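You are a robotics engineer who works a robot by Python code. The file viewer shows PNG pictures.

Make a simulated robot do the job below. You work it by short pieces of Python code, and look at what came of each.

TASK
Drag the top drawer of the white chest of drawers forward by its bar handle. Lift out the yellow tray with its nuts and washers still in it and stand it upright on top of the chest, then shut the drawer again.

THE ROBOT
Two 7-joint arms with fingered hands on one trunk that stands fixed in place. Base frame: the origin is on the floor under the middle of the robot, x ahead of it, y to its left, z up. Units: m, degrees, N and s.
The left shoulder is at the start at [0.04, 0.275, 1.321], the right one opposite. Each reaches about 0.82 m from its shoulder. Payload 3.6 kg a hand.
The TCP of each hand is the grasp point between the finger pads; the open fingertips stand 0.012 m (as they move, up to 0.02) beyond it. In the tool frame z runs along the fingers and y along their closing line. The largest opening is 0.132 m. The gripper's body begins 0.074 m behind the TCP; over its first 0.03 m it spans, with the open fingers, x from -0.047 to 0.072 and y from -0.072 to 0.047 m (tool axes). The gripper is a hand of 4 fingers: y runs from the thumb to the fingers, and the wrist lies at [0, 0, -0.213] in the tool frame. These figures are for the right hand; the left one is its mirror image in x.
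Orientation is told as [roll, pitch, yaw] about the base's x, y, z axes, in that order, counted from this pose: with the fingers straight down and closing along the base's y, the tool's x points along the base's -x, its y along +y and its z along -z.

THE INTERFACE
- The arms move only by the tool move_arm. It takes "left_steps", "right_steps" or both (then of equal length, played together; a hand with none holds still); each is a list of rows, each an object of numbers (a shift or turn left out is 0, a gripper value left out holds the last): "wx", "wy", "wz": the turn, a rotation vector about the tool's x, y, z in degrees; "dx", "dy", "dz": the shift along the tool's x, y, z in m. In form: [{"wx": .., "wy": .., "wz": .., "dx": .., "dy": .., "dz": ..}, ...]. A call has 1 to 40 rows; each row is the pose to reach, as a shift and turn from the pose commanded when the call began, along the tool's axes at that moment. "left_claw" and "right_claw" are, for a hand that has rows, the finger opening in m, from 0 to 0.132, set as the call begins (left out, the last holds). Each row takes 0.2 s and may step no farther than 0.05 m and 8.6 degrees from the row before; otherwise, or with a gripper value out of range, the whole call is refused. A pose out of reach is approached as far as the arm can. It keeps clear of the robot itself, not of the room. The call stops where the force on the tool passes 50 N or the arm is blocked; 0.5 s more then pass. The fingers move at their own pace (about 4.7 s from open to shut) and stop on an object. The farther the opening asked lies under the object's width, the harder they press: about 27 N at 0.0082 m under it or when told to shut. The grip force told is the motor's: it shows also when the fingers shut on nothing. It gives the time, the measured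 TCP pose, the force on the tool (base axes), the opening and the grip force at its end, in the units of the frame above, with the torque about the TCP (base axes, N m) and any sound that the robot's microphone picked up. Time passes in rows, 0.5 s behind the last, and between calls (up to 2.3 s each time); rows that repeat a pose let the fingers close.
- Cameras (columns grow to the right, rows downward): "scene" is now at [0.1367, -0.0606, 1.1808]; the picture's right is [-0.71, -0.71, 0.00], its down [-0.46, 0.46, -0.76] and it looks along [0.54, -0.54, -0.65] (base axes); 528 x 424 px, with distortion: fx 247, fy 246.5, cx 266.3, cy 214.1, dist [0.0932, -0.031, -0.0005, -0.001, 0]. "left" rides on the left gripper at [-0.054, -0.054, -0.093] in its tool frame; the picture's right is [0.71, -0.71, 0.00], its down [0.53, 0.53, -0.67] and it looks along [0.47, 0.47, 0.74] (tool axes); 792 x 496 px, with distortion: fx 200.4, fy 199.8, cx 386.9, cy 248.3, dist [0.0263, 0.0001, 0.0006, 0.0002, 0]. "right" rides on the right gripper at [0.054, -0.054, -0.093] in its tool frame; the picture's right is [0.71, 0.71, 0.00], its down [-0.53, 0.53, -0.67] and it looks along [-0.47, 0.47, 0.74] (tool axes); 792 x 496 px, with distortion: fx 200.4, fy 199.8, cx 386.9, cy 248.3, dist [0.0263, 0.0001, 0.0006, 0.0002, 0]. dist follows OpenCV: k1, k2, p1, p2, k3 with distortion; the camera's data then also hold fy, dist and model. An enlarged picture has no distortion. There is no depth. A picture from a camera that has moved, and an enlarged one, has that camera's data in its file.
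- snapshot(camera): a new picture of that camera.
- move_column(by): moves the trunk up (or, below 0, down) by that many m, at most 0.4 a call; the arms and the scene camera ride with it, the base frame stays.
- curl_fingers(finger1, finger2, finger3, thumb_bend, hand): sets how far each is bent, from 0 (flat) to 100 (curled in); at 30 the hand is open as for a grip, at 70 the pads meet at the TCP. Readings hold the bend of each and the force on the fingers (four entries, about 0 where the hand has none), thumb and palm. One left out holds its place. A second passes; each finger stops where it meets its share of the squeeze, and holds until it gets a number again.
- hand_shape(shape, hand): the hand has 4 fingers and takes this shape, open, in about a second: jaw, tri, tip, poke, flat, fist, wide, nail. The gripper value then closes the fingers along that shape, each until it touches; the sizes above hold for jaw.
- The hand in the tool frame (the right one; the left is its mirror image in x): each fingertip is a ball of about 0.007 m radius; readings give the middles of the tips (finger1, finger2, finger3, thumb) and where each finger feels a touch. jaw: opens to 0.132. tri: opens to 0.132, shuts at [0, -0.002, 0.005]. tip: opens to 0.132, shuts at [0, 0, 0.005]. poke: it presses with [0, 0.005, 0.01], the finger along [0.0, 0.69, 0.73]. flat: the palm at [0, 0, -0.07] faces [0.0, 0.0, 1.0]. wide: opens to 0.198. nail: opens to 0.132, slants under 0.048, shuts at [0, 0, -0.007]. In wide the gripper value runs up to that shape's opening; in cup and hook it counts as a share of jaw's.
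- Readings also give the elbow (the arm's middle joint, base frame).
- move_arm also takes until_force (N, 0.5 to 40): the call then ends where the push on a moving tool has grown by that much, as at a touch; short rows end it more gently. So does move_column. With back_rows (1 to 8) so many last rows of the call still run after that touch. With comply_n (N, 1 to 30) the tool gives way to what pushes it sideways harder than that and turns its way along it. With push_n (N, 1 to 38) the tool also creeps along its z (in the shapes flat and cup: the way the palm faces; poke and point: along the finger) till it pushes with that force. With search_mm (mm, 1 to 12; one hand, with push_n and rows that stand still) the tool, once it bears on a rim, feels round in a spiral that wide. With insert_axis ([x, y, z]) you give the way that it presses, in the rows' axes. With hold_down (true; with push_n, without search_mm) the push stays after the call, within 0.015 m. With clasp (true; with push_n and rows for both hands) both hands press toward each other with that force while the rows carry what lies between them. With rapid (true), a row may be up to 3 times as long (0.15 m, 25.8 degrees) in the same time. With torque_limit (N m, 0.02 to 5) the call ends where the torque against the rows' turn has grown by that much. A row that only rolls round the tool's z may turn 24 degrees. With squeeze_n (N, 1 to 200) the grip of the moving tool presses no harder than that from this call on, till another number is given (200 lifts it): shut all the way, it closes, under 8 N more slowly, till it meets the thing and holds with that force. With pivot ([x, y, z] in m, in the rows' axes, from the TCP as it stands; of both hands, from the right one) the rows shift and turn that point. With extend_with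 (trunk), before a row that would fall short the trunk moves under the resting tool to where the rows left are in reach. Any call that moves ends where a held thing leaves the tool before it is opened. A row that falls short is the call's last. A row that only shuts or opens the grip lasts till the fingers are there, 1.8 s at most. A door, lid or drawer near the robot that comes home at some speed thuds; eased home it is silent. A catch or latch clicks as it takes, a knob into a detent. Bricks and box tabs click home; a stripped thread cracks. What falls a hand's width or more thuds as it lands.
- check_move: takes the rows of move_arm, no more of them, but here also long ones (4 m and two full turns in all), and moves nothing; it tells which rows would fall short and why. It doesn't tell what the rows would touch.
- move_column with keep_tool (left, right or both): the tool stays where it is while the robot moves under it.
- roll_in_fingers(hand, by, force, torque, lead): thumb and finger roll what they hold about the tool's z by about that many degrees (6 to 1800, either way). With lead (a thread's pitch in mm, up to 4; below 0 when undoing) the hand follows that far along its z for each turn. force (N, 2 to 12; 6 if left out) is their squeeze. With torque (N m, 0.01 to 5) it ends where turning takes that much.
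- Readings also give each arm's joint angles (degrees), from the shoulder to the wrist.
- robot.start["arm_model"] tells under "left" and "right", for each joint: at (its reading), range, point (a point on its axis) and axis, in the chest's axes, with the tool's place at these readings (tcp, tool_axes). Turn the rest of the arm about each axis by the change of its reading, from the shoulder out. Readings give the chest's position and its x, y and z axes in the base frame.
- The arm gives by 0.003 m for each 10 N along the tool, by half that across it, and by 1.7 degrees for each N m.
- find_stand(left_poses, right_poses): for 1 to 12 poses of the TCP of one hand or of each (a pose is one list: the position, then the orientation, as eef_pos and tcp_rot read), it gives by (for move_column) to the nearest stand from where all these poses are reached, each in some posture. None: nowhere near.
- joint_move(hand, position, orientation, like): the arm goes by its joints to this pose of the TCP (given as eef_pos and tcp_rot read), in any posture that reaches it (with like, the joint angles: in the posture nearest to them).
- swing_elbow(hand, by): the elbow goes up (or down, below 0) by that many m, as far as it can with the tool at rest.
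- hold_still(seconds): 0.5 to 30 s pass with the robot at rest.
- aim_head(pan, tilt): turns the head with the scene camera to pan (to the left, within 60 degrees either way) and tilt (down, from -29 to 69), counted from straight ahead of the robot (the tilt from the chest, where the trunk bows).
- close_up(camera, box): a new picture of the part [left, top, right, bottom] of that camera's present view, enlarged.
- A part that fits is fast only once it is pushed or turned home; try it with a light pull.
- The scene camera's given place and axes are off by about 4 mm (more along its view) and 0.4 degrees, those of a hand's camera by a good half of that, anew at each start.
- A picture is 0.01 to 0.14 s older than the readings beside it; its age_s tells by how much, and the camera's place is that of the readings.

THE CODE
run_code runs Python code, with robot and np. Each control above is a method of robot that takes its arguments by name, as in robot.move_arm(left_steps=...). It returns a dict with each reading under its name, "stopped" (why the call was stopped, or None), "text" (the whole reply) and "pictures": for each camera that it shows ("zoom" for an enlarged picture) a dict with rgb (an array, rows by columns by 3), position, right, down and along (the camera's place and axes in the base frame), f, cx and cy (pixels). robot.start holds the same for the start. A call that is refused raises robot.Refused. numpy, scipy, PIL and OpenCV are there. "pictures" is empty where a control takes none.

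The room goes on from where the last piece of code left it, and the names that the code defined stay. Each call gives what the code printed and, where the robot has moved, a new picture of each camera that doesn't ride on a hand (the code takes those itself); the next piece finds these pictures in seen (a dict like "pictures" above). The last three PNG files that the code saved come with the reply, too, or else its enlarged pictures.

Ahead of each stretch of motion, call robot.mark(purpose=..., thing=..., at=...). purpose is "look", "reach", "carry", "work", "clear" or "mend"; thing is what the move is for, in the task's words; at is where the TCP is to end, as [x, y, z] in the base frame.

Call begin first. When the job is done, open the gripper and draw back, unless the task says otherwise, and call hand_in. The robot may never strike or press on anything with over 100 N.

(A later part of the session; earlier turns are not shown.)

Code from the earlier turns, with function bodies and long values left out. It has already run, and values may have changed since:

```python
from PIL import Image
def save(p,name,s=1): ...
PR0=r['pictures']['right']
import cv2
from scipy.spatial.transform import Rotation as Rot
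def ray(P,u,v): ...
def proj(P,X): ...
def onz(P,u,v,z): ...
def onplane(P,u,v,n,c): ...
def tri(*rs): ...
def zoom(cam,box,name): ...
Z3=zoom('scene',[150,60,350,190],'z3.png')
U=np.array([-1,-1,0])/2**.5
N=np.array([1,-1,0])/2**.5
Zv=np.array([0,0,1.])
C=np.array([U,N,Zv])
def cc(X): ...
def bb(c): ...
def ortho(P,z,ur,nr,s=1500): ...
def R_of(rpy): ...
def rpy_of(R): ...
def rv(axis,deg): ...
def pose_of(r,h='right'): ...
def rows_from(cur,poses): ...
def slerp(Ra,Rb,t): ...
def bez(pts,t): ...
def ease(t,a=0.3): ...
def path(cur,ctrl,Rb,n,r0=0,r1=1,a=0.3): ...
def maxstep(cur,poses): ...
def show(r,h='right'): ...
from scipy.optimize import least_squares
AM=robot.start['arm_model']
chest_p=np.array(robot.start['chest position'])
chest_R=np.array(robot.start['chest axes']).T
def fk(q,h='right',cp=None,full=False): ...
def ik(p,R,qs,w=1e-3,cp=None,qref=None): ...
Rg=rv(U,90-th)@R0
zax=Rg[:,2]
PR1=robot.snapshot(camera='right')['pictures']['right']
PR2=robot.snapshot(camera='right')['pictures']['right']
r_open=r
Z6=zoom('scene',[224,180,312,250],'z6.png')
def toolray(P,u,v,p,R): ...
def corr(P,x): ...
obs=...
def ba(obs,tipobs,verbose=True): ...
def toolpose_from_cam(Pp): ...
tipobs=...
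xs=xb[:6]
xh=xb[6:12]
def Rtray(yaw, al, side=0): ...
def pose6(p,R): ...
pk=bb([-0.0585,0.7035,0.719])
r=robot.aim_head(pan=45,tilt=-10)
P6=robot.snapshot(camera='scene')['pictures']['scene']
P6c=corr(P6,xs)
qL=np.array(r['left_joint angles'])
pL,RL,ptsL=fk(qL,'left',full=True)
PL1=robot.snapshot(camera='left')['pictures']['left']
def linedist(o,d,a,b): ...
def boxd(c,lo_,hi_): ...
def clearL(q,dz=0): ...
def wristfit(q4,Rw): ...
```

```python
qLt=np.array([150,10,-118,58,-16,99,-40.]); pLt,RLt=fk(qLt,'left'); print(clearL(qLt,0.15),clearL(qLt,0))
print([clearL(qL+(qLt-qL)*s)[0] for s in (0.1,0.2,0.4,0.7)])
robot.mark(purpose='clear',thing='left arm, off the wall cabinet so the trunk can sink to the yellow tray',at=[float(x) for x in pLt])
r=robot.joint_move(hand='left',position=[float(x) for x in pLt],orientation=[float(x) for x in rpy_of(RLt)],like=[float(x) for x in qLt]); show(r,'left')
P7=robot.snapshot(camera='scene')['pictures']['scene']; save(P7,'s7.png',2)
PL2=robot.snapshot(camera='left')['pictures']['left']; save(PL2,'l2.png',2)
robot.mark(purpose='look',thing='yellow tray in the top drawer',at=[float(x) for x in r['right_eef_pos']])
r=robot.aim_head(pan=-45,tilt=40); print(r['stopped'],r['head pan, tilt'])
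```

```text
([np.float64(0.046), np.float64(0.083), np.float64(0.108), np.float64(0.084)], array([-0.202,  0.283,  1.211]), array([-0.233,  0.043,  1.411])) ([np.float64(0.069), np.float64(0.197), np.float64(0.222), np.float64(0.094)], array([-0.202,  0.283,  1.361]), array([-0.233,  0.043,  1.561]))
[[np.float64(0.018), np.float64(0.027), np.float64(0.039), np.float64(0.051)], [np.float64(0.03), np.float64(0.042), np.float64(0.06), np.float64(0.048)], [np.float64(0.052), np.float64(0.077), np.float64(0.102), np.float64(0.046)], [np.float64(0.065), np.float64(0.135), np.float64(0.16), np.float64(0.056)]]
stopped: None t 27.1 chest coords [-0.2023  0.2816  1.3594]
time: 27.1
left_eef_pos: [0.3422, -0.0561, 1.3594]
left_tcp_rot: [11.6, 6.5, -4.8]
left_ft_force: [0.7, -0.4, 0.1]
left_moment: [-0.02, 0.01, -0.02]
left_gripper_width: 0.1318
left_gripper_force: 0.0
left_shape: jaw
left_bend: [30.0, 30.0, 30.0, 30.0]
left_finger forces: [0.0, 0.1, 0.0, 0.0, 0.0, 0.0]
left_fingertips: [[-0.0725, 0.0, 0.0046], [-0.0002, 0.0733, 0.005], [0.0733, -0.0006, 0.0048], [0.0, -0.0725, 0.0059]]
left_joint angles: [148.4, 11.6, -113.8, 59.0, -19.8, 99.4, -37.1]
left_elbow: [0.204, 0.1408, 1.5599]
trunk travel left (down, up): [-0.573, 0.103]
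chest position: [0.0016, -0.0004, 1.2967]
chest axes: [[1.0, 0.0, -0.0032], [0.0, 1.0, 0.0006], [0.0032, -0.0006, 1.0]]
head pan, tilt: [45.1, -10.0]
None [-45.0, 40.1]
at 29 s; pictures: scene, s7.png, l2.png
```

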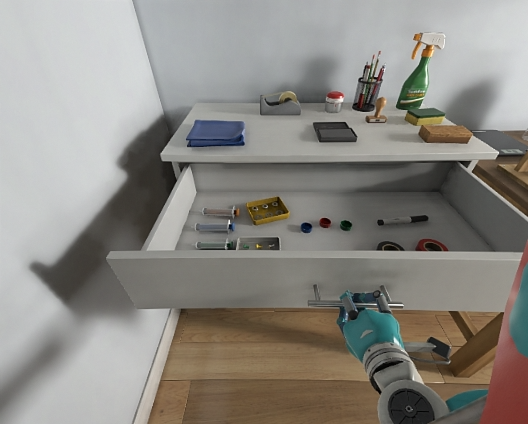

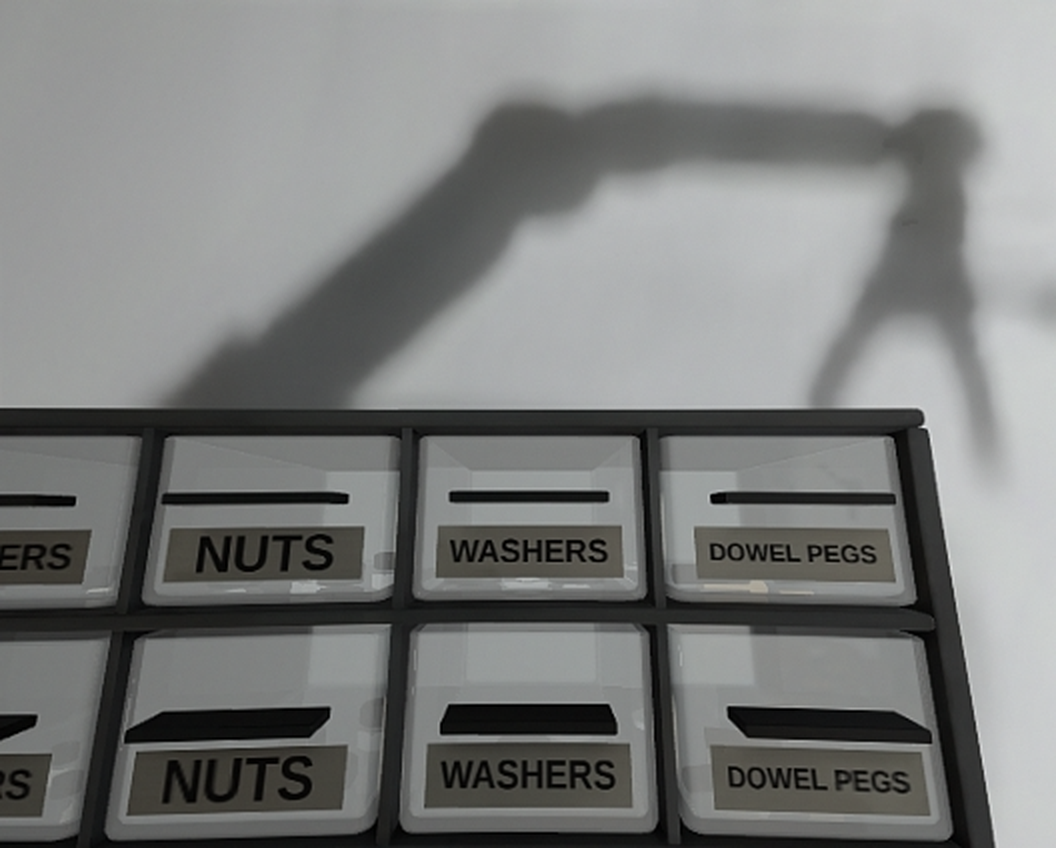

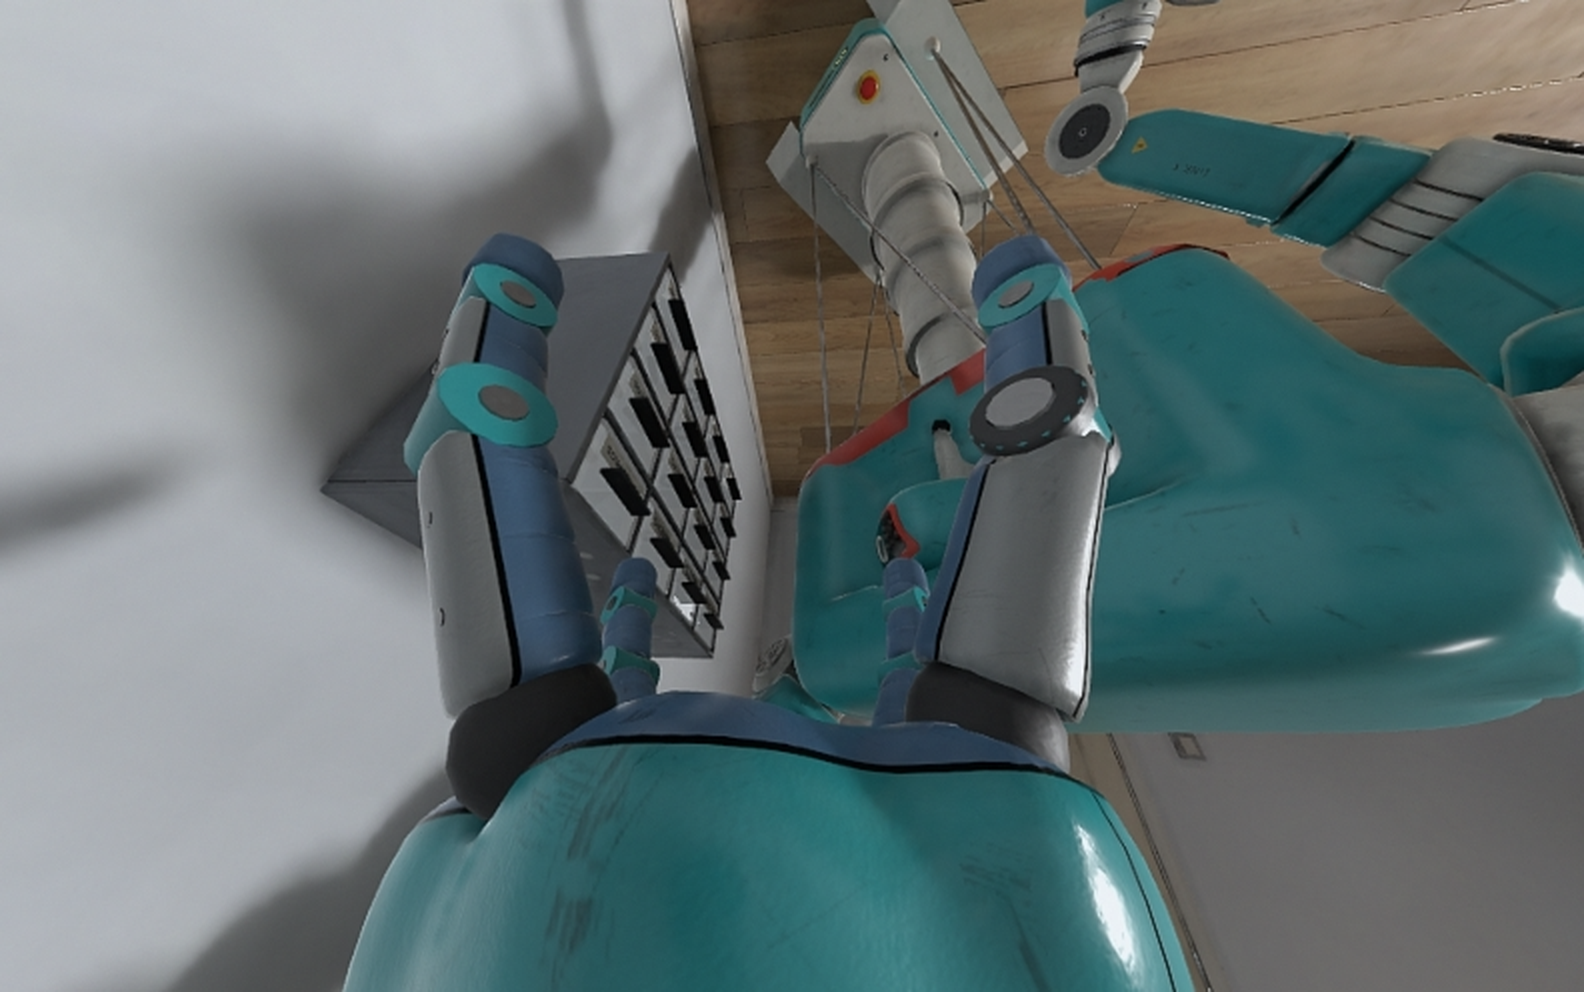

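```python
print('shoulder outer',cc(onplane(PL2,753/2,685/2,N,-0.19)),'pull',cc(onplane(PL2,723/2,627/2,N,-0.185)))
from scipy.interpolate import BSpline
def spline_path(poses,n,a=0.2,rw=0.004):
    Rb=poses[0][1]
    V=np.array([np.r_[p,np.degrees(Rot.from_matrix(Rb.T@R).as_rotvec())*rw] for p,R in poses])
    k=min(3,len(V)-1); t=np.r_[[0]*k,np.linspace(0,1,len(V)-k+1),[1]*k]
    S=BSpline(t,V,k)(np.linspace(0,1,600)); L=np.r_[0,np.cumsum(np.linalg.norm(np.diff(S,axis=0),axis=1))]
    out=[]
    for i in range(1,n+1):
        s=ease(i/n,a)*L[-1]; v=np.array([np.interp(s,L,S[:,j]) for j in range(6)])
        out.append((v[:3],Rb@Rot.from_rotvec(np.radians(v[3:]/rw)).as_matrix()))
    return out
def handpts(rr):
    o=[]
    for d in ([1,0],[0,1],[-1,0],[0,-1]):
        for r_,z_,rad in [(rr,0.005,0.007),(0.04+0.3*rr,-0.032,0.011),(0.037,-0.07,0.012)]: o.append((d[0]*r_,d[1]*r_,z_,rad))
    o+=[(0,0,-0.095,0.048),(0,0,-0.14,0.04),(0,0,-0.175,0.04),(0,0,-0.213,0.06),(0.067,-0.069,-0.11,0.028)]
    return np.array(o)
def obstacles(sh):
    return {'top':([-0.35,0.762,0.84],[0.54,1.23,0.862]),'front':([-0.34,0.78-sh,0.66],[0.54,0.80-sh,0.837]),'bar':([0.012,0.736-sh,0.745],[0.183,0.749-sh,0.757]),'floor':([-0.3,0.8-sh,0.68],[0.5,1.2-sh,0.701])}
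def clear_hand(poses,rr,sh=0.352):
    out={}
    for i,(p,R) in enumerate(poses):
        H=handpts(rr[i] if np.ndim(rr) else rr); W=(H[:,:3]@R.T+p)@C.T
        for k,(a,b) in obstacles(sh).items():
            d=min(boxd(w,a,b)-h for w,h in zip(W,H[:,3]))
            if k not in out or d<out[k][0]: out[k]=(round(float(d),3),i)
    return out
cur=pose_of(r); Rt=Rtray(18.5,7)
way=[cur,(cur[0]-0.05*zax,Rg),(bb([0.1,0.335,0.80]),Rg),(bb([0.095,0.35,0.90]),slerp(Rg,Rt,0.03)),(bb([0.06,0.46,0.945]),slerp(Rg,Rt,0.25)),(bb([0.0,0.57,0.955]),slerp(Rg,Rt,0.7)),(bb([-0.04,0.645,0.95]),Rt)]
ps=spline_path(way,26); print(maxstep(cur,ps))
rr=np.minimum(0.069,0.028+0.0028*np.arange(1,27))
print(clear_hand(ps,rr))
print(robot.check_move(right_steps=rows_from(cur,ps))['text'])
q=np.array(r['right_joint angles'])
for i,(p,R) in enumerate(ps):
    q,e=ik(p,R,q)
    if i%3==1: 
        pt=fk(q,full=True)[2]; print(i,cc(p).round(3),q.round(),'elbow',cc(pt[3]).round(2),'wrist',cc(pt[5]).round(2))
```

```text
shoulder outer [-0.2795 -0.19    1.3323] pull [-0.3284 -0.185   1.2602]
(np.float64(0.028216458188095025), np.float64(4.857397900028876))
{'top': (0.098, 25), 'front': (0.007, 0), 'bar': (0.007, 2), 'floor': (0.05, 0)}
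every row is in reach
right fingertips at the last pose, as now bent (base frame): [[0.479, -0.422, 0.948], [0.486, -0.418, 0.949], [0.486, -0.425, 0.95], [0.479, -0.43, 0.954]]
1 [0.102 0.393 0.753] [-27.  16. -39.  87. -80. -71. -15.] elbow [0.32 0.16 1.02] wrist [0.1  0.2  0.83]
4 [0.101 0.349 0.788] [-33.  16. -44.  96. -82. -76. -19.] elbow [0.34 0.14 1.03] wrist [0.1  0.15 0.87]
7 [0.094 0.352 0.87 ] [-40.  17. -42. 117. -80. -75. -36.] elbow [0.36 0.11 1.05] wrist [0.09 0.16 0.96]
10 [0.076 0.407 0.92 ] [-38.  10. -30. 132. -62. -72. -59.] elbow [0.33 0.1  1.04] wrist [0.07 0.23 1.03]
13 [0.05 0.47 0.94] [-24.   3. -15. 135. -40. -82. -78.] elbow [0.26 0.14 1.  ] wrist [0.04 0.31 1.08]
16 [0.022 0.528 0.949] [ -4.  -0.   2. 129. -25. -98. -87.] elbow [0.18 0.22 0.98] wrist [0.01 0.41 1.12]
19 [-0.007  0.583  0.952] [  13.    2.   15.  114.  -14. -109.  -87.] elbow [0.12 0.3  1.  ] wrist [-0.01  0.5   1.15]
22 [-0.032  0.629  0.951] [  26.    9.   22.   95.   -4. -112.  -83.] elbow [0.1  0.36 1.03] wrist [-0.03  0.59  1.16]
25 [-0.04   0.645  0.95 ] [  30.   12.   23.   88.   -1. -112.  -81.] elbow [0.09 0.39 1.05] wrist [-0.03  0.62  1.16]
at 29 s; pictures: scene
```

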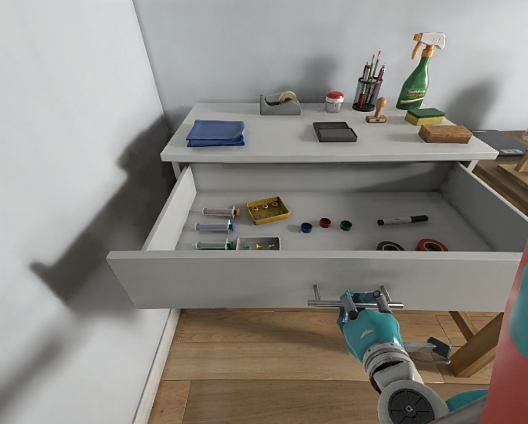

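```python
robot.mark(purpose='clear',thing='bar handle of the top drawer',at=[float(x) for x in cur[0]-0.05*zax])
r=robot.move_arm(right_steps=[{}],right_claw=0.045); print(r['stopped'],r['right_gripper_width'],r['right_ft_force'],cc(r['right_eef_pos']))
PR6=robot.snapshot(camera='right')['pictures']['right']; r_rel=r
if r['right_gripper_width']>0.036:
    cur=pose_of(r); way[0]=cur; way[1]=(cur[0]-0.047*zax,Rg)
    ps=spline_path(way,24)
    robot.mark(purpose='reach',thing='yellow tray',at=[float(x) for x in pk])
    r=robot.move_arm(right_steps=rows_from(cur,ps),right_claw=0.128); show(r)
    PR7=robot.snapshot(camera='right')['pictures']['right']; save(PR7,'r7.png',2)
```

```text
None 0.0532 [0.1, -0.6, -0.2] [0.1015 0.4035 0.7489]
stopped: None t 36.5 chest coords [-0.0419  0.6407  0.9494]
time: 36.5
right_eef_pos: [0.4827, -0.4234, 0.9494]
right_tcp_rot: [0.0, -6.7, -26.2]
right_ft_force: [0.0, 0.9, 0.0]
right_moment: [0.0, 0.02, 0.01]
right_gripper_width: 0.128
right_gripper_force: 0.0
right_shape: jaw
right_bend: [31.0, 31.0, 31.0, 31.0]
right_finger forces: [0.0, 0.1, 0.0, 0.1, 0.1, 0.1]
right_fingertips: [[0.0708, 0.0, 0.0053], [0.0002, 0.0714, 0.0052], [-0.0716, -0.0002, 0.0053], [0.0006, -0.071, 0.0047]]
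right_joint angles: [28.8, 12.5, 21.1, 89.1, 1.6, -113.0, -79.1]
right_elbow: [0.2022, -0.344, 1.0481]
right joints allow a turn about the tool's z of: [180.0, -130.0]
trunk travel left (down, up): [-0.573, 0.103]
chest position: [0.0026, 0.0001, 1.297]
chest axes: [[1.0, 0.0, -0.0034], [0.0, 1.0, 0.0001], [0.0034, -0.0001, 1.0]]
head pan, tilt: [-45.0, 40.1]
at 36 s; pictures: scene, r7.png
```

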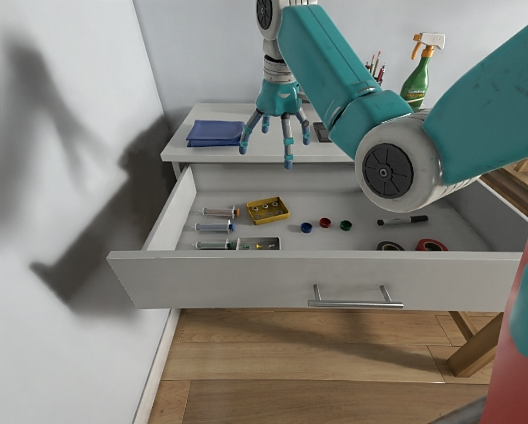

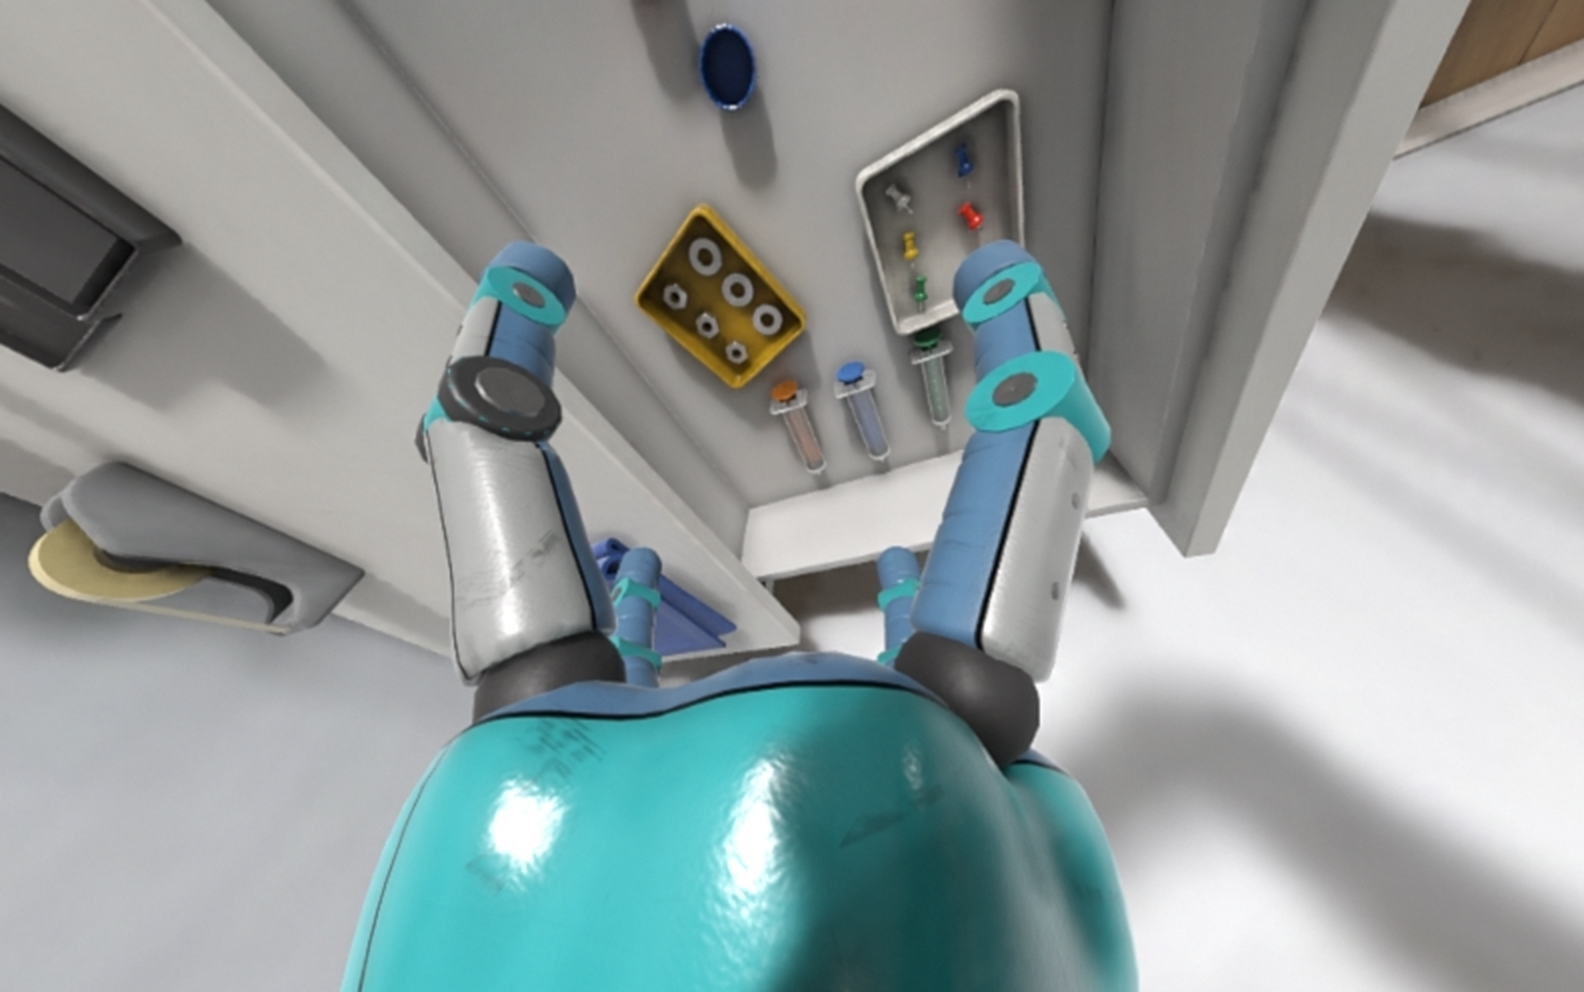

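```python
Z8=zoom('right',[290,90,450,210],'z8.png'); save(Z8,'z8.png',2)
cur=pose_of(r); qn=np.array(r['right_joint angles'])
def ik3(p,R,qs,j3,cp=None):
    def f(x):
        q=np.r_[x[:2],j3,x[2:]]; a,B=fk(q,cp=cp); return np.r_[(a-p)*100,cv2.Rodrigues(R.T@B)[0].ravel()*20]
    s=least_squares(f,np.r_[qs[:2],qs[3:]]); return np.r_[s.x[:2],j3,s.x[2:]],np.linalg.norm(s.fun)
def nullstep(q,cp=None):
    p,R=fk(q,cp=cp); J=[]
    for i in range(7):
        d=np.zeros(7); d[i]=0.01; a,B=fk(q+d,cp=cp); J.append(np.r_[a-p,cv2.Rodrigues(B@R.T)[0].ravel()])
    return np.linalg.svd(np.array(J).T)[2][-1]
sw={}
for sg in (1,-1):
    q=qn.copy(); p_,R_=fk(q); prev=None
    for k in range(0,19 if sg==1 else 4):
        pt=fk(q,full=True)[2]; sw[sg*k]=q.copy()
        if k<3 or k%2==0: print(sg*k,q.round(),cc(pt[3]).round(3))
        v=nullstep(q); v=v*np.sign(v[1]*sg if prev is None else v@prev); prev=v
        q,e=ik(p_,R_,q+v*8)
PR7c=corr(PR7,xh); PR0c=corr(PR0,xh)
print('pad FL',cc(tri(ray(PR7c,183/2,241/2),ray(PR0c,308/2,314/2),ray(corr(Z3,xs),449,252))[0]))
print('tape FL',cc(tri(ray(PR7c,365/2,571/2),ray(PR0c,195/2,514/2),ray(corr(Z3,xs),293,181))[0]))
for px in [(168,0),(470,307),(798,645)]: print('edge',cc(onz(PR7c,px[0]/2,px[1]/2,0.86)))
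for px in [(265,0),(450,330)]: print('edge from start',cc(onz(PR0c,px[0]/2,px[1]/2,0.86)))
print('edge from front',cc(onplane(corr(PR1,xh),280/2,0,N,0.764)),cc(onplane(corr(PR2,xh),0,207/2,N,0.764)))
```

```text
z8.png (498, 792, 3) {'position': array([ 0.4011, -0.4411,  1.0363]), 'right': array([-0.3166,  0.945 , -0.082 ]), 'down': array([0.6307, 0.2743, 0.726 ]), 'along': array([ 0.7085,  0.178 , -0.6828]), 'f': 844.0, 'cx': 466.2, 'cy': 658.9, 'age_s': 0.02}
0 [  29.   12.   21.   89.    2. -113.  -79.] [0.1   0.386 1.046]
1 [  28.   16.   17.   89.    7. -113.  -75.] [0.114 0.394 1.048]
2 [  27.   19.   14.   89.   11. -112.  -71.] [0.128 0.403 1.05 ]
4 [  26.   26.    6.   89.   21. -110.  -64.] [0.154 0.42  1.06 ]
6 [  26.   32.   -1.   89.   30. -107.  -57.] [0.179 0.438 1.075]
8 [  26.   39.   -9.   89.   39. -103.  -50.] [0.2   0.456 1.096]
10 [ 28.  46. -18.  89.  47. -97. -45.] [0.216 0.474 1.121]
12 [ 31.  53. -27.  89.  55. -91. -40.] [0.228 0.49  1.149]
14 [ 35.  59. -37.  89.  62. -85. -36.] [0.234 0.504 1.179]
16 [ 41.  64. -48.  90.  67. -79. -33.] [0.235 0.515 1.209]
18 [ 47.  67. -59.  90.  73. -73. -31.] [0.232 0.523 1.237]
0 [  29.   12.   21.   89.    2. -113.  -79.] [0.1   0.386 1.046]
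-1 [  30.    9.   25.   89.   -3. -113.  -83.] [0.086 0.379 1.046]
-2 [  31.    7.   29.   89.   -8. -113.  -87.] [0.071 0.372 1.047]
pad FL [0.0938 0.8505 0.8606]
tape FL [-0.0847  1.0819  0.862 ]
edge [0.1195 0.7629 0.86  ]
edge [0.0276 0.7651 0.86  ]
edge [-0.3509  0.7715  0.86  ]
edge from start [0.2203 0.7679 0.86  ]
edge from start [0.0842 0.7678 0.86  ]
edge from front [0.1988 0.764  0.8569] [0.1656 0.764  0.8546]
at 36 s; pictures: z8.png
```

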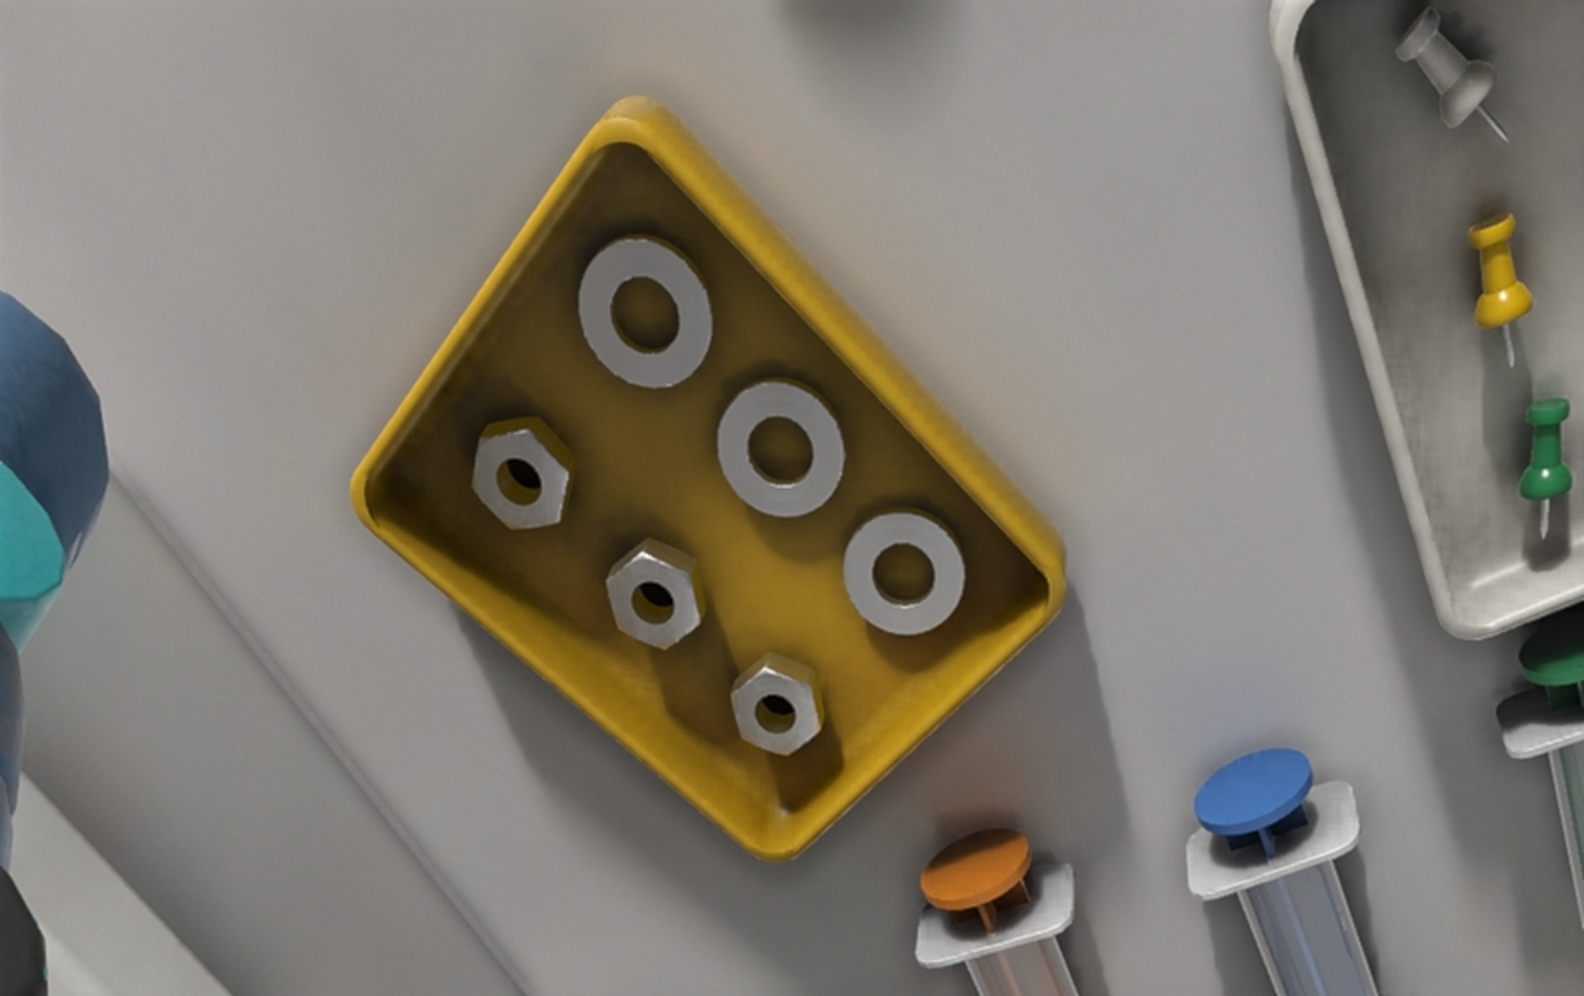

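```python
robot.mark(purpose='reach',thing='yellow tray',at=[float(x) for x in pk])
r=robot.swing_elbow(hand='right',by=0.11); print(r['stopped'],cc(r['right_elbow']),cc(r['right_eef_pos']),r['right_joint angles'])
el=cc(r['right_elbow'])
if el[0]>0.18 and el[2]>1.12:
    r=robot.move_column(by=-0.15); print(r['text']); print(cc(r['right_elbow']),cc(r['right_eef_pos']))
PR8=robot.snapshot(camera='right')['pictures']['right']; save(PR8,'r8.png',2)
PL3=robot.snapshot(camera='left')['pictures']['left']; save(PL3,'l3.png',1)
```

```text
None [0.2304 0.4953 1.1593] [-0.0417  0.6405  0.9496] [32.0, 55.3, -30.6, 89.5, 57.4, -88.9, -38.1]
time: 40.6
left_eef_pos: [0.3421, -0.0562, 1.2109]
left_tcp_rot: [11.5, 6.4, -4.9]
left_ft_force: [0.2, 0.9, -0.2]
left_moment: [0.02, -0.02, -0.01]
left_gripper_width: 0.1318
left_gripper_force: 0.1
left_shape: jaw
left_bend: [30.0, 30.0, 30.0, 30.0]
left_finger forces: [0.0, 0.1, 0.1, 0.0, 0.0, 0.0]
left_fingertips: [[-0.0725, 0.0, 0.0046], [-0.0002, 0.0733, 0.005], [0.0733, -0.0006, 0.0048], [0.0, -0.0725, 0.0059]]
left_joint angles: [132.1, 14.6, -79.1, 60.5, -49.0, 111.0, -18.3]
left_elbow: [0.274, 0.17, 1.3626]
right_eef_pos: [0.4835, -0.4236, 0.8017]
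right_tcp_rot: [0.2, -6.9, -26.2]
right_ft_force: [0.1, -0.7, 0.3]
right_moment: [-0.03, 0.01, 0.04]
right_gripper_width: 0.128
right_gripper_force: 0.0
right_shape: jaw
right_bend: [31.0, 31.0, 31.0, 31.0]
right_finger forces: [0.1, 0.1, 0.1, 0.0, 0.0, 0.0]
right_fingertips: [[0.0708, 0.0, 0.0053], [0.0002, 0.0714, 0.0052], [-0.0716, -0.0002, 0.0053], [0.0006, -0.071, 0.0047]]
right_joint angles: [32.8, 56.9, -30.7, 91.1, 58.4, -88.4, -37.2]
right_elbow: [0.192, -0.519, 1.0119]
trunk travel left (down, up): [-0.423, 0.253]
chest position: [0.0076, -0.0005, 1.1455]
chest axes: [[0.9996, 0.0, -0.0298], [0.0, 1.0, 0.0], [0.0298, 0.0, 0.9996]]
head pan, tilt: [-45.0, 40.1]
[0.2312 0.5028 1.0119] [-0.0424  0.6414  0.8017]
at 41 s; pictures: scene, r8.png, l3.png
```

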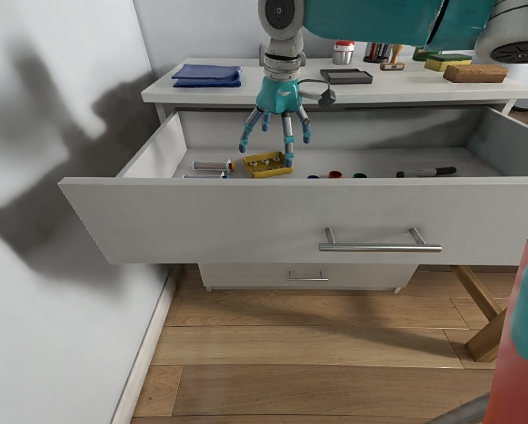

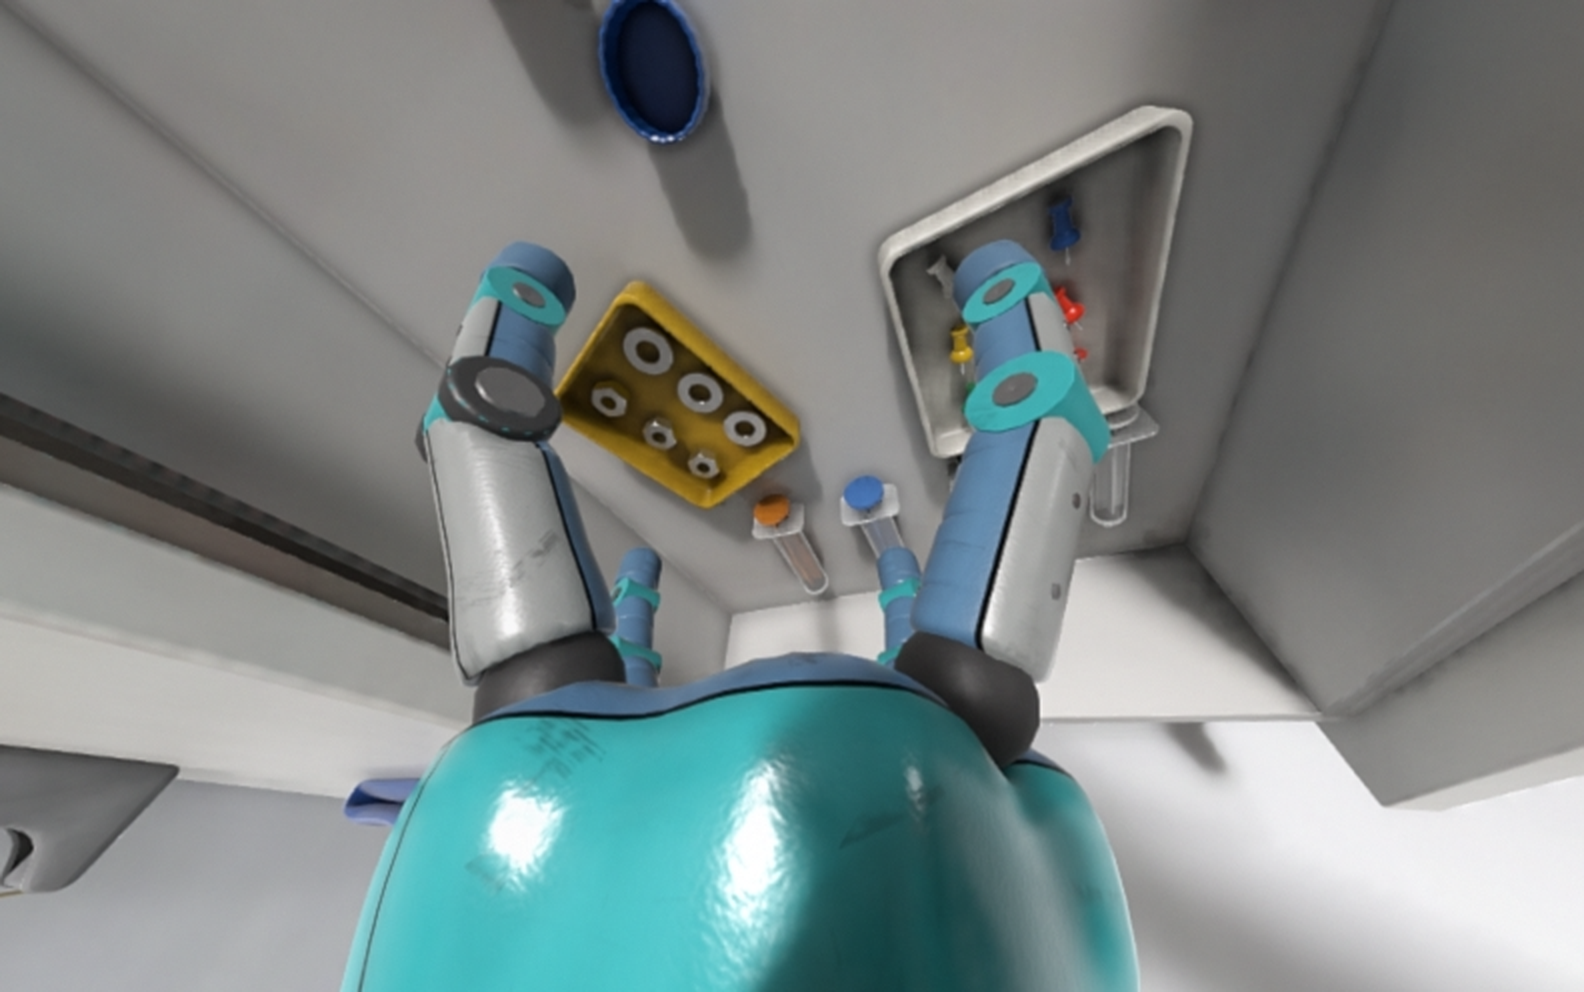

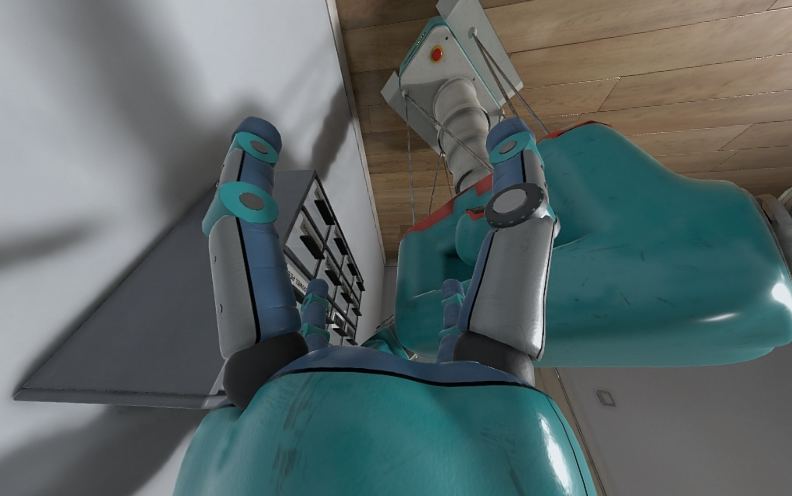

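```python
def setchest(r):
    global chest_p,chest_R
    chest_p=np.array(r['chest position']); chest_R=np.array(r['chest axes']).T
setchest(r)
qL2=np.array(r['left_joint angles']); pL2,RL2,pt=fk(qL2,'left',full=True); print(clearL(qL2),[cc(x).round(3) for x in pt])
ax=(pt[2]-pt[1])/np.linalg.norm(pt[2]-pt[1])
for t in np.arange(0,0.32,0.03):
    c=cc(pt[1]+ax*t); print(round(t,2),c.round(3),'axis to cabinet',round(boxd(c,[-0.52,-0.21,0.995],[-0.342,0.195,1.304]),3),'to pull',round(min(boxd(c,[-0.35,-0.19,z-0.002],[-0.323,0.17,z+0.002]) for z in (1.27,1.193)),3))
ZL=zoom('left',[310,280,442,362],'zl.png')
Z9=zoom('right',[265,135,425,265],'z9.png'); save(Z9,'z9.png',2)
```

```text
([np.float64(-0.008), np.float64(-0.006), np.float64(0.019), np.float64(0.084)], array([-0.202,  0.282,  1.213]), array([-0.314,  0.075,  1.361])) [array([-0.17 , -0.133,  1.146]), array([-0.223, -0.162,  1.178]), array([-0.257, -0.096,  1.235]), array([-0.314,  0.075,  1.361]), array([-0.287,  0.162,  1.393]), array([-0.185,  0.328,  1.42 ]), array([-0.19 ,  0.316,  1.367])]
0.0 [-0.223 -0.162  1.178] axis to cabinet 0.119 to pull 0.101
0.03 [-0.234 -0.141  1.196] axis to cabinet 0.108 to pull 0.089
0.06 [-0.245 -0.12   1.214] axis to cabinet 0.097 to pull 0.081
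0.09 [-0.256 -0.099  1.232] axis to cabinet 0.086 to pull 0.076
0.12 [-0.267 -0.078  1.251] axis to cabinet 0.075 to pull 0.059
0.15 [-0.278 -0.056  1.269] axis to cabinet 0.064 to pull 0.045
0.18 [-0.289 -0.035  1.287] axis to cabinet 0.053 to pull 0.037
0.21 [-0.3   -0.014  1.305] axis to cabinet 0.042 to pull 0.04
0.24 [-0.311  0.007  1.323] axis to cabinet 0.037 to pull 0.053
0.27 [-0.322  0.029  1.341] axis to cabinet 0.042 to pull 0.069
0.3 [-0.333  0.05   1.359] axis to cabinet 0.056 to pull 0.087
zl.png (498, 792, 3) {'position': array([ 0.3987, -0.131 ,  1.284 ]), 'right': array([-0.7747, -0.6295, -0.0604]), 'down': array([-0.4027,  0.4172,  0.8148]), 'along': array([-0.4877,  0.6555, -0.5766]), 'f': 1207.1, 'cx': 460.9, 'cy': -186.8, 'age_s': 0.027}
z9.png (498, 792, 3) {'position': array([ 0.401 , -0.4424,  0.8863]), 'right': array([-0.3156,  0.9452, -0.0844]), 'down': array([0.6272, 0.2746, 0.7289]), 'along': array([ 0.712 ,  0.1771, -0.6795]), 'f': 771.6, 'cx': 555.2, 'cy': 433.8, 'age_s': 0.033}
at 41 s; pictures: zl.png, z9.png
```

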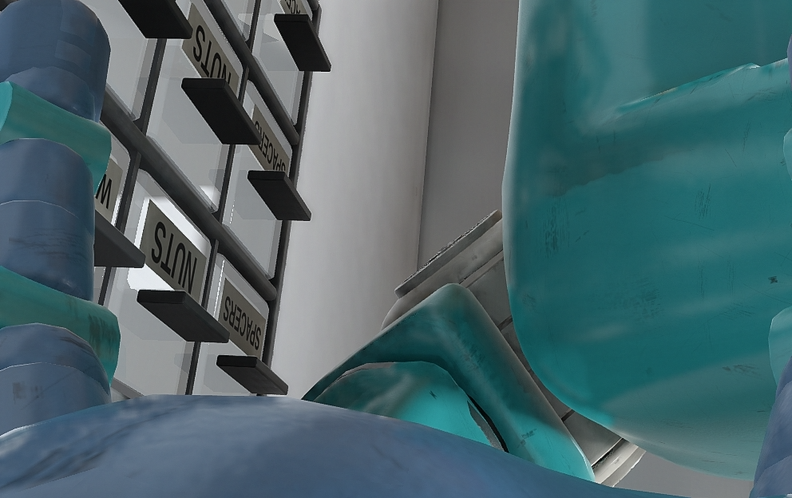

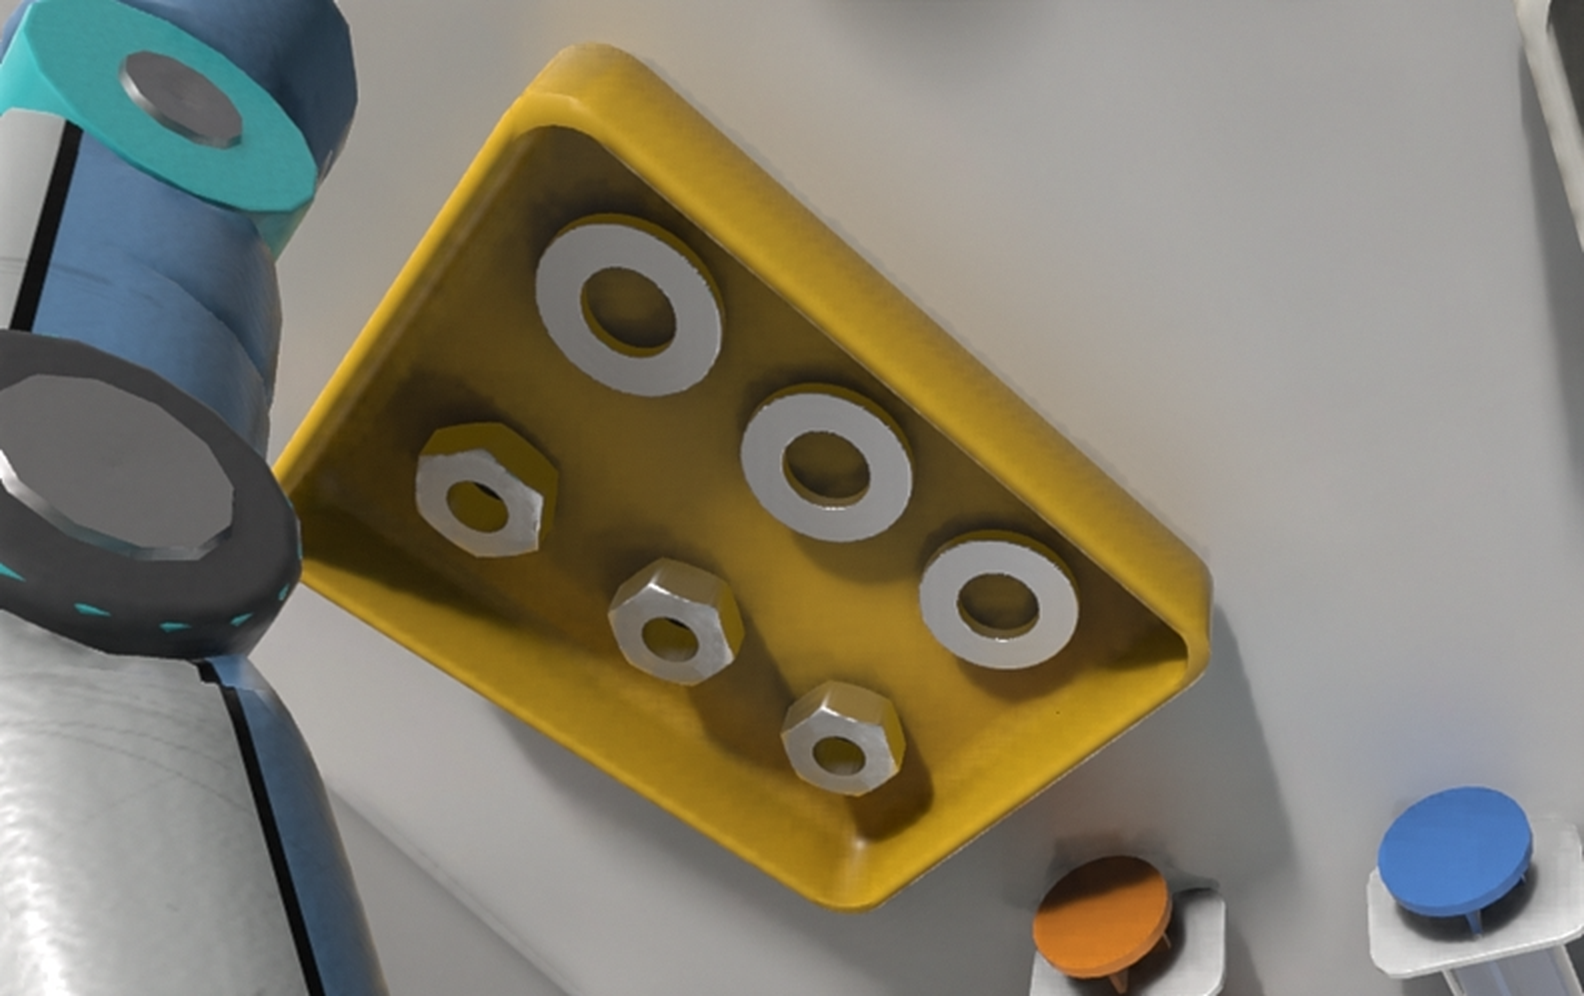

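```python
def ikL3(j3,qs):
    def f(x):
        q=np.r_[x[:2],j3,x[2:]]; a,B=fk(q,'left'); return np.r_[(a-pL2)*100,cv2.Rodrigues(RL2.T@B)[0].ravel()*20]
    s=least_squares(f,np.r_[qs[:2],qs[3:]]); return np.r_[s.x[:2],j3,s.x[2:]]
q=qL2.copy()
for j3 in range(-85,-146,-10):
    q=ikL3(j3,q); print(q.round(),clearL(q))
robot.mark(purpose='mend',thing='left elbow, drifted close to the wall cabinet',at=[float(x) for x in r['left_eef_pos']])
r=robot.swing_elbow(hand='left',by=0.048); show(r,'left'); setchest(r)
print(clearL(np.array(r['left_joint angles'])),cc(r['right_eef_pos']))
ZL2=zoom('left',[260,170,442,362],'zl.png')
```

```text
[135.  15. -85.  61. -44. 108. -21.] ([np.float64(-0.0), np.float64(0.008), np.float64(0.033), np.float64(0.084)], array([-0.202,  0.282,  1.213]), array([-0.305,  0.068,  1.373]))
[141.  15. -95.  61. -36. 104. -26.] ([np.float64(0.013), np.float64(0.032), np.float64(0.057), np.float64(0.084)], array([-0.202,  0.282,  1.213]), array([-0.288,  0.059,  1.39 ]))
[ 146.   14. -105.   60.  -27.  101.  -31.] ([np.float64(0.026), np.float64(0.055), np.float64(0.08), np.float64(0.084)], array([-0.202,  0.282,  1.213]), array([-0.268,  0.05 ,  1.404]))
[ 151.   12. -115.   60.  -18.   99.  -37.] ([np.float64(0.038), np.float64(0.077), np.float64(0.102), np.float64(0.084)], array([-0.202,  0.282,  1.213]), array([-0.244,  0.044,  1.414]))
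[ 156.    9. -125.   60.   -9.   97.  -43.] ([np.float64(0.05), np.float64(0.099), np.float64(0.124), np.float64(0.084)], array([-0.202,  0.282,  1.213]), array([-0.218,  0.04 ,  1.419]))
[ 160.    5. -135.   60.    1.   97.  -50.] ([np.float64(0.051), np.float64(0.12), np.float64(0.145), np.float64(0.084)], array([-0.202,  0.282,  1.213]), array([-0.191,  0.038,  1.419]))
[ 164.    1. -145.   60.   10.   97.  -56.] ([np.float64(0.052), np.float64(0.139), np.float64(0.156), np.float64(0.084)], array([-0.202,  0.282,  1.213]), array([-0.164,  0.039,  1.414]))
stopped: None t 41.8 chest coords [-0.2023  0.2838  1.2104]
time: 41.8
left_eef_pos: [0.3437, -0.0576, 1.2104]
left_tcp_rot: [11.6, 6.5, -4.8]
left_ft_force: [0.3, -0.1, 0.2]
left_moment: [0.02, 0.0, 0.01]
left_gripper_width: 0.1318
left_gripper_force: 0.1
left_shape: jaw
left_bend: [30.0, 30.0, 30.0, 30.0]
left_finger forces: [0.0, 0.0, 0.0, 0.0, 0.0, 0.0]
left_fingertips: [[-0.0725, 0.0, 0.0046], [-0.0002, 0.0733, 0.005], [0.0733, -0.0006, 0.0048], [0.0, -0.0725, 0.0059]]
left_joint angles: [146.4, 13.9, -105.5, 60.4, -26.8, 101.1, -31.6]
left_elbow: [0.2238, 0.1526, 1.4017]
trunk travel left (down, up): [-0.423, 0.253]
chest position: [0.0065, -0.0003, 1.1445]
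chest axes: [[0.9995, 0.0, -0.0302], [0.0, 1.0, 0.0002], [0.0302, -0.0002, 0.9995]]
head pan, tilt: [-45.0, 40.1]
([np.float64(0.027), np.float64(0.056), np.float64(0.081), np.float64(0.084)], array([-0.201,  0.281,  1.212]), array([-0.265,  0.049,  1.404])) [-0.0419  0.6418  0.8004]
zl.png (498, 792, 3) {'position': array([ 0.3988, -0.133 ,  1.2835]), 'right': array([-0.7746, -0.6294, -0.062 ]), 'down': array([-0.4035,  0.4164,  0.8147]), 'along': array([-0.4869,  0.6561, -0.5765]), 'f': 522.2, 'cx': 488.0, 'cy': 203.8, 'age_s': 0.043}
at 42 s; pictures: scene, zl.png
```

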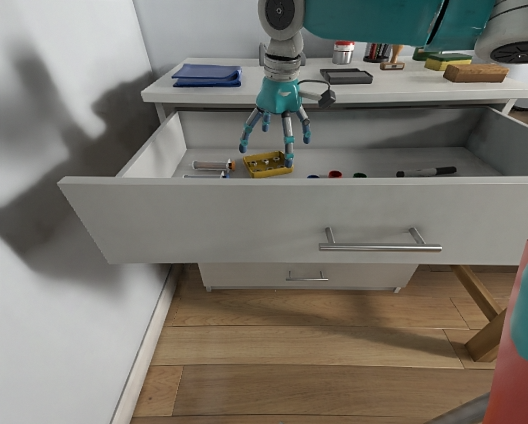

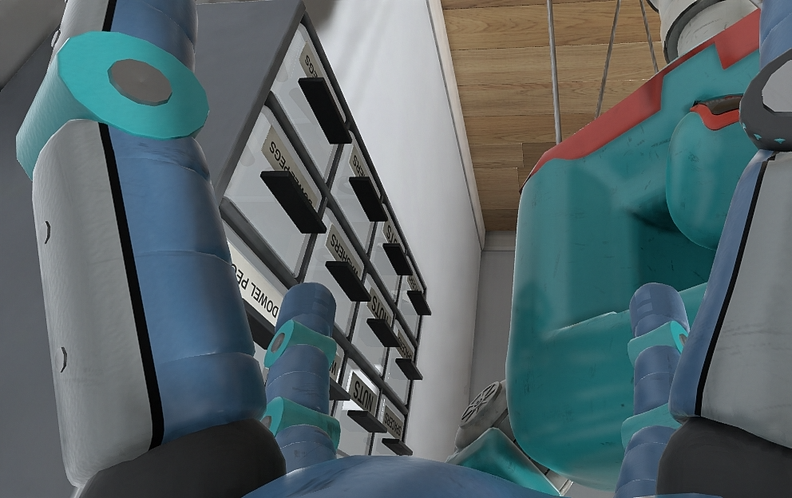

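```python
obs2=obs+[(n_,'h',Z8,(a/2,b/2),2) for n_,a,b in [('n1',775,711),('n2',653,602),('n3',518,481),('w1',904,573),('w2',781,450),('w3',645,314)]]+[(n_,'h',Z9,(a/2,b/2),2) for n_,a,b in [('n1',839,755),('n2',670,639),('n3',477,506),('w1',998,605),('w2',826,469),('w3',629,312)]]+[('pad','h',PR7,(183/2,241/2),0),('tape','h',PR7,(365/2,571/2),0),('tape','h',PR8,(179/2,767/2),0)]
xb,pts=ba(obs2,tipobs); xs=xb[:6]; xh=xb[6:12]
Z8c=corr(Z8,xh); Z9c=corr(Z9,xh)
for a,b in [((904,573),(998,605)),((781,450),(826,469)),((645,314),(629,312)),((653,602),(670,639))]: print('hand only',cc(tri(ray(Z8c,a[0]/2,a[1]/2),ray(Z9c,b[0]/2,b[1]/2))[0]))
Z6c=corr(Z6,xs)
ims=[ortho(Pp,0.719,(-0.16,0.02),(0.63,0.79),2900) for Pp in (Z6c,Z8c,Z9c)]
Image.fromarray(np.hstack(ims)).save('o.png')
```

```text
rms 0.6467201056461652 scene [-0.0089  0.0054  0.0086  0.0042 -0.0015 -0.0002] hand [ 0.0015  0.0017 -0.0011  0.0002 -0.0006  0.0018] [ 0.2238  0.3527 -0.    ]
b2l [0.0143 0.7434 0.572 ]
b2r [0.183  0.7437 0.5733]
b3l [0.0147 0.7451 0.3783]
b3r [0.1831 0.7427 0.3835]
bl [0.0143 0.7423 0.7507]
br [0.1822 0.7422 0.7513]
n1 [-0.0973  1.0762  0.71  ]
n2 [-0.0671  1.0868  0.7099]
n3 [-0.0369  1.0977  0.7097]
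pad [0.0941 0.8499 0.8607]
pf [0.163  0.7812 0.7499]
tape [-0.0837  1.0808  0.8612]
tbl [-0.3504  1.23    0.8572]
w1 [-0.0849  1.0403  0.7041]
w2 [-0.0545  1.0508  0.7043]
w3 [-0.0243  1.0615  0.7041]
hand only [-0.0852  0.6877  0.7031]
hand only [-0.0546  0.6981  0.7039]
hand only [-0.0242  0.7085  0.7045]
hand only [-0.0672  0.7341  0.7096]
at 42 s; pictures: o.png
```

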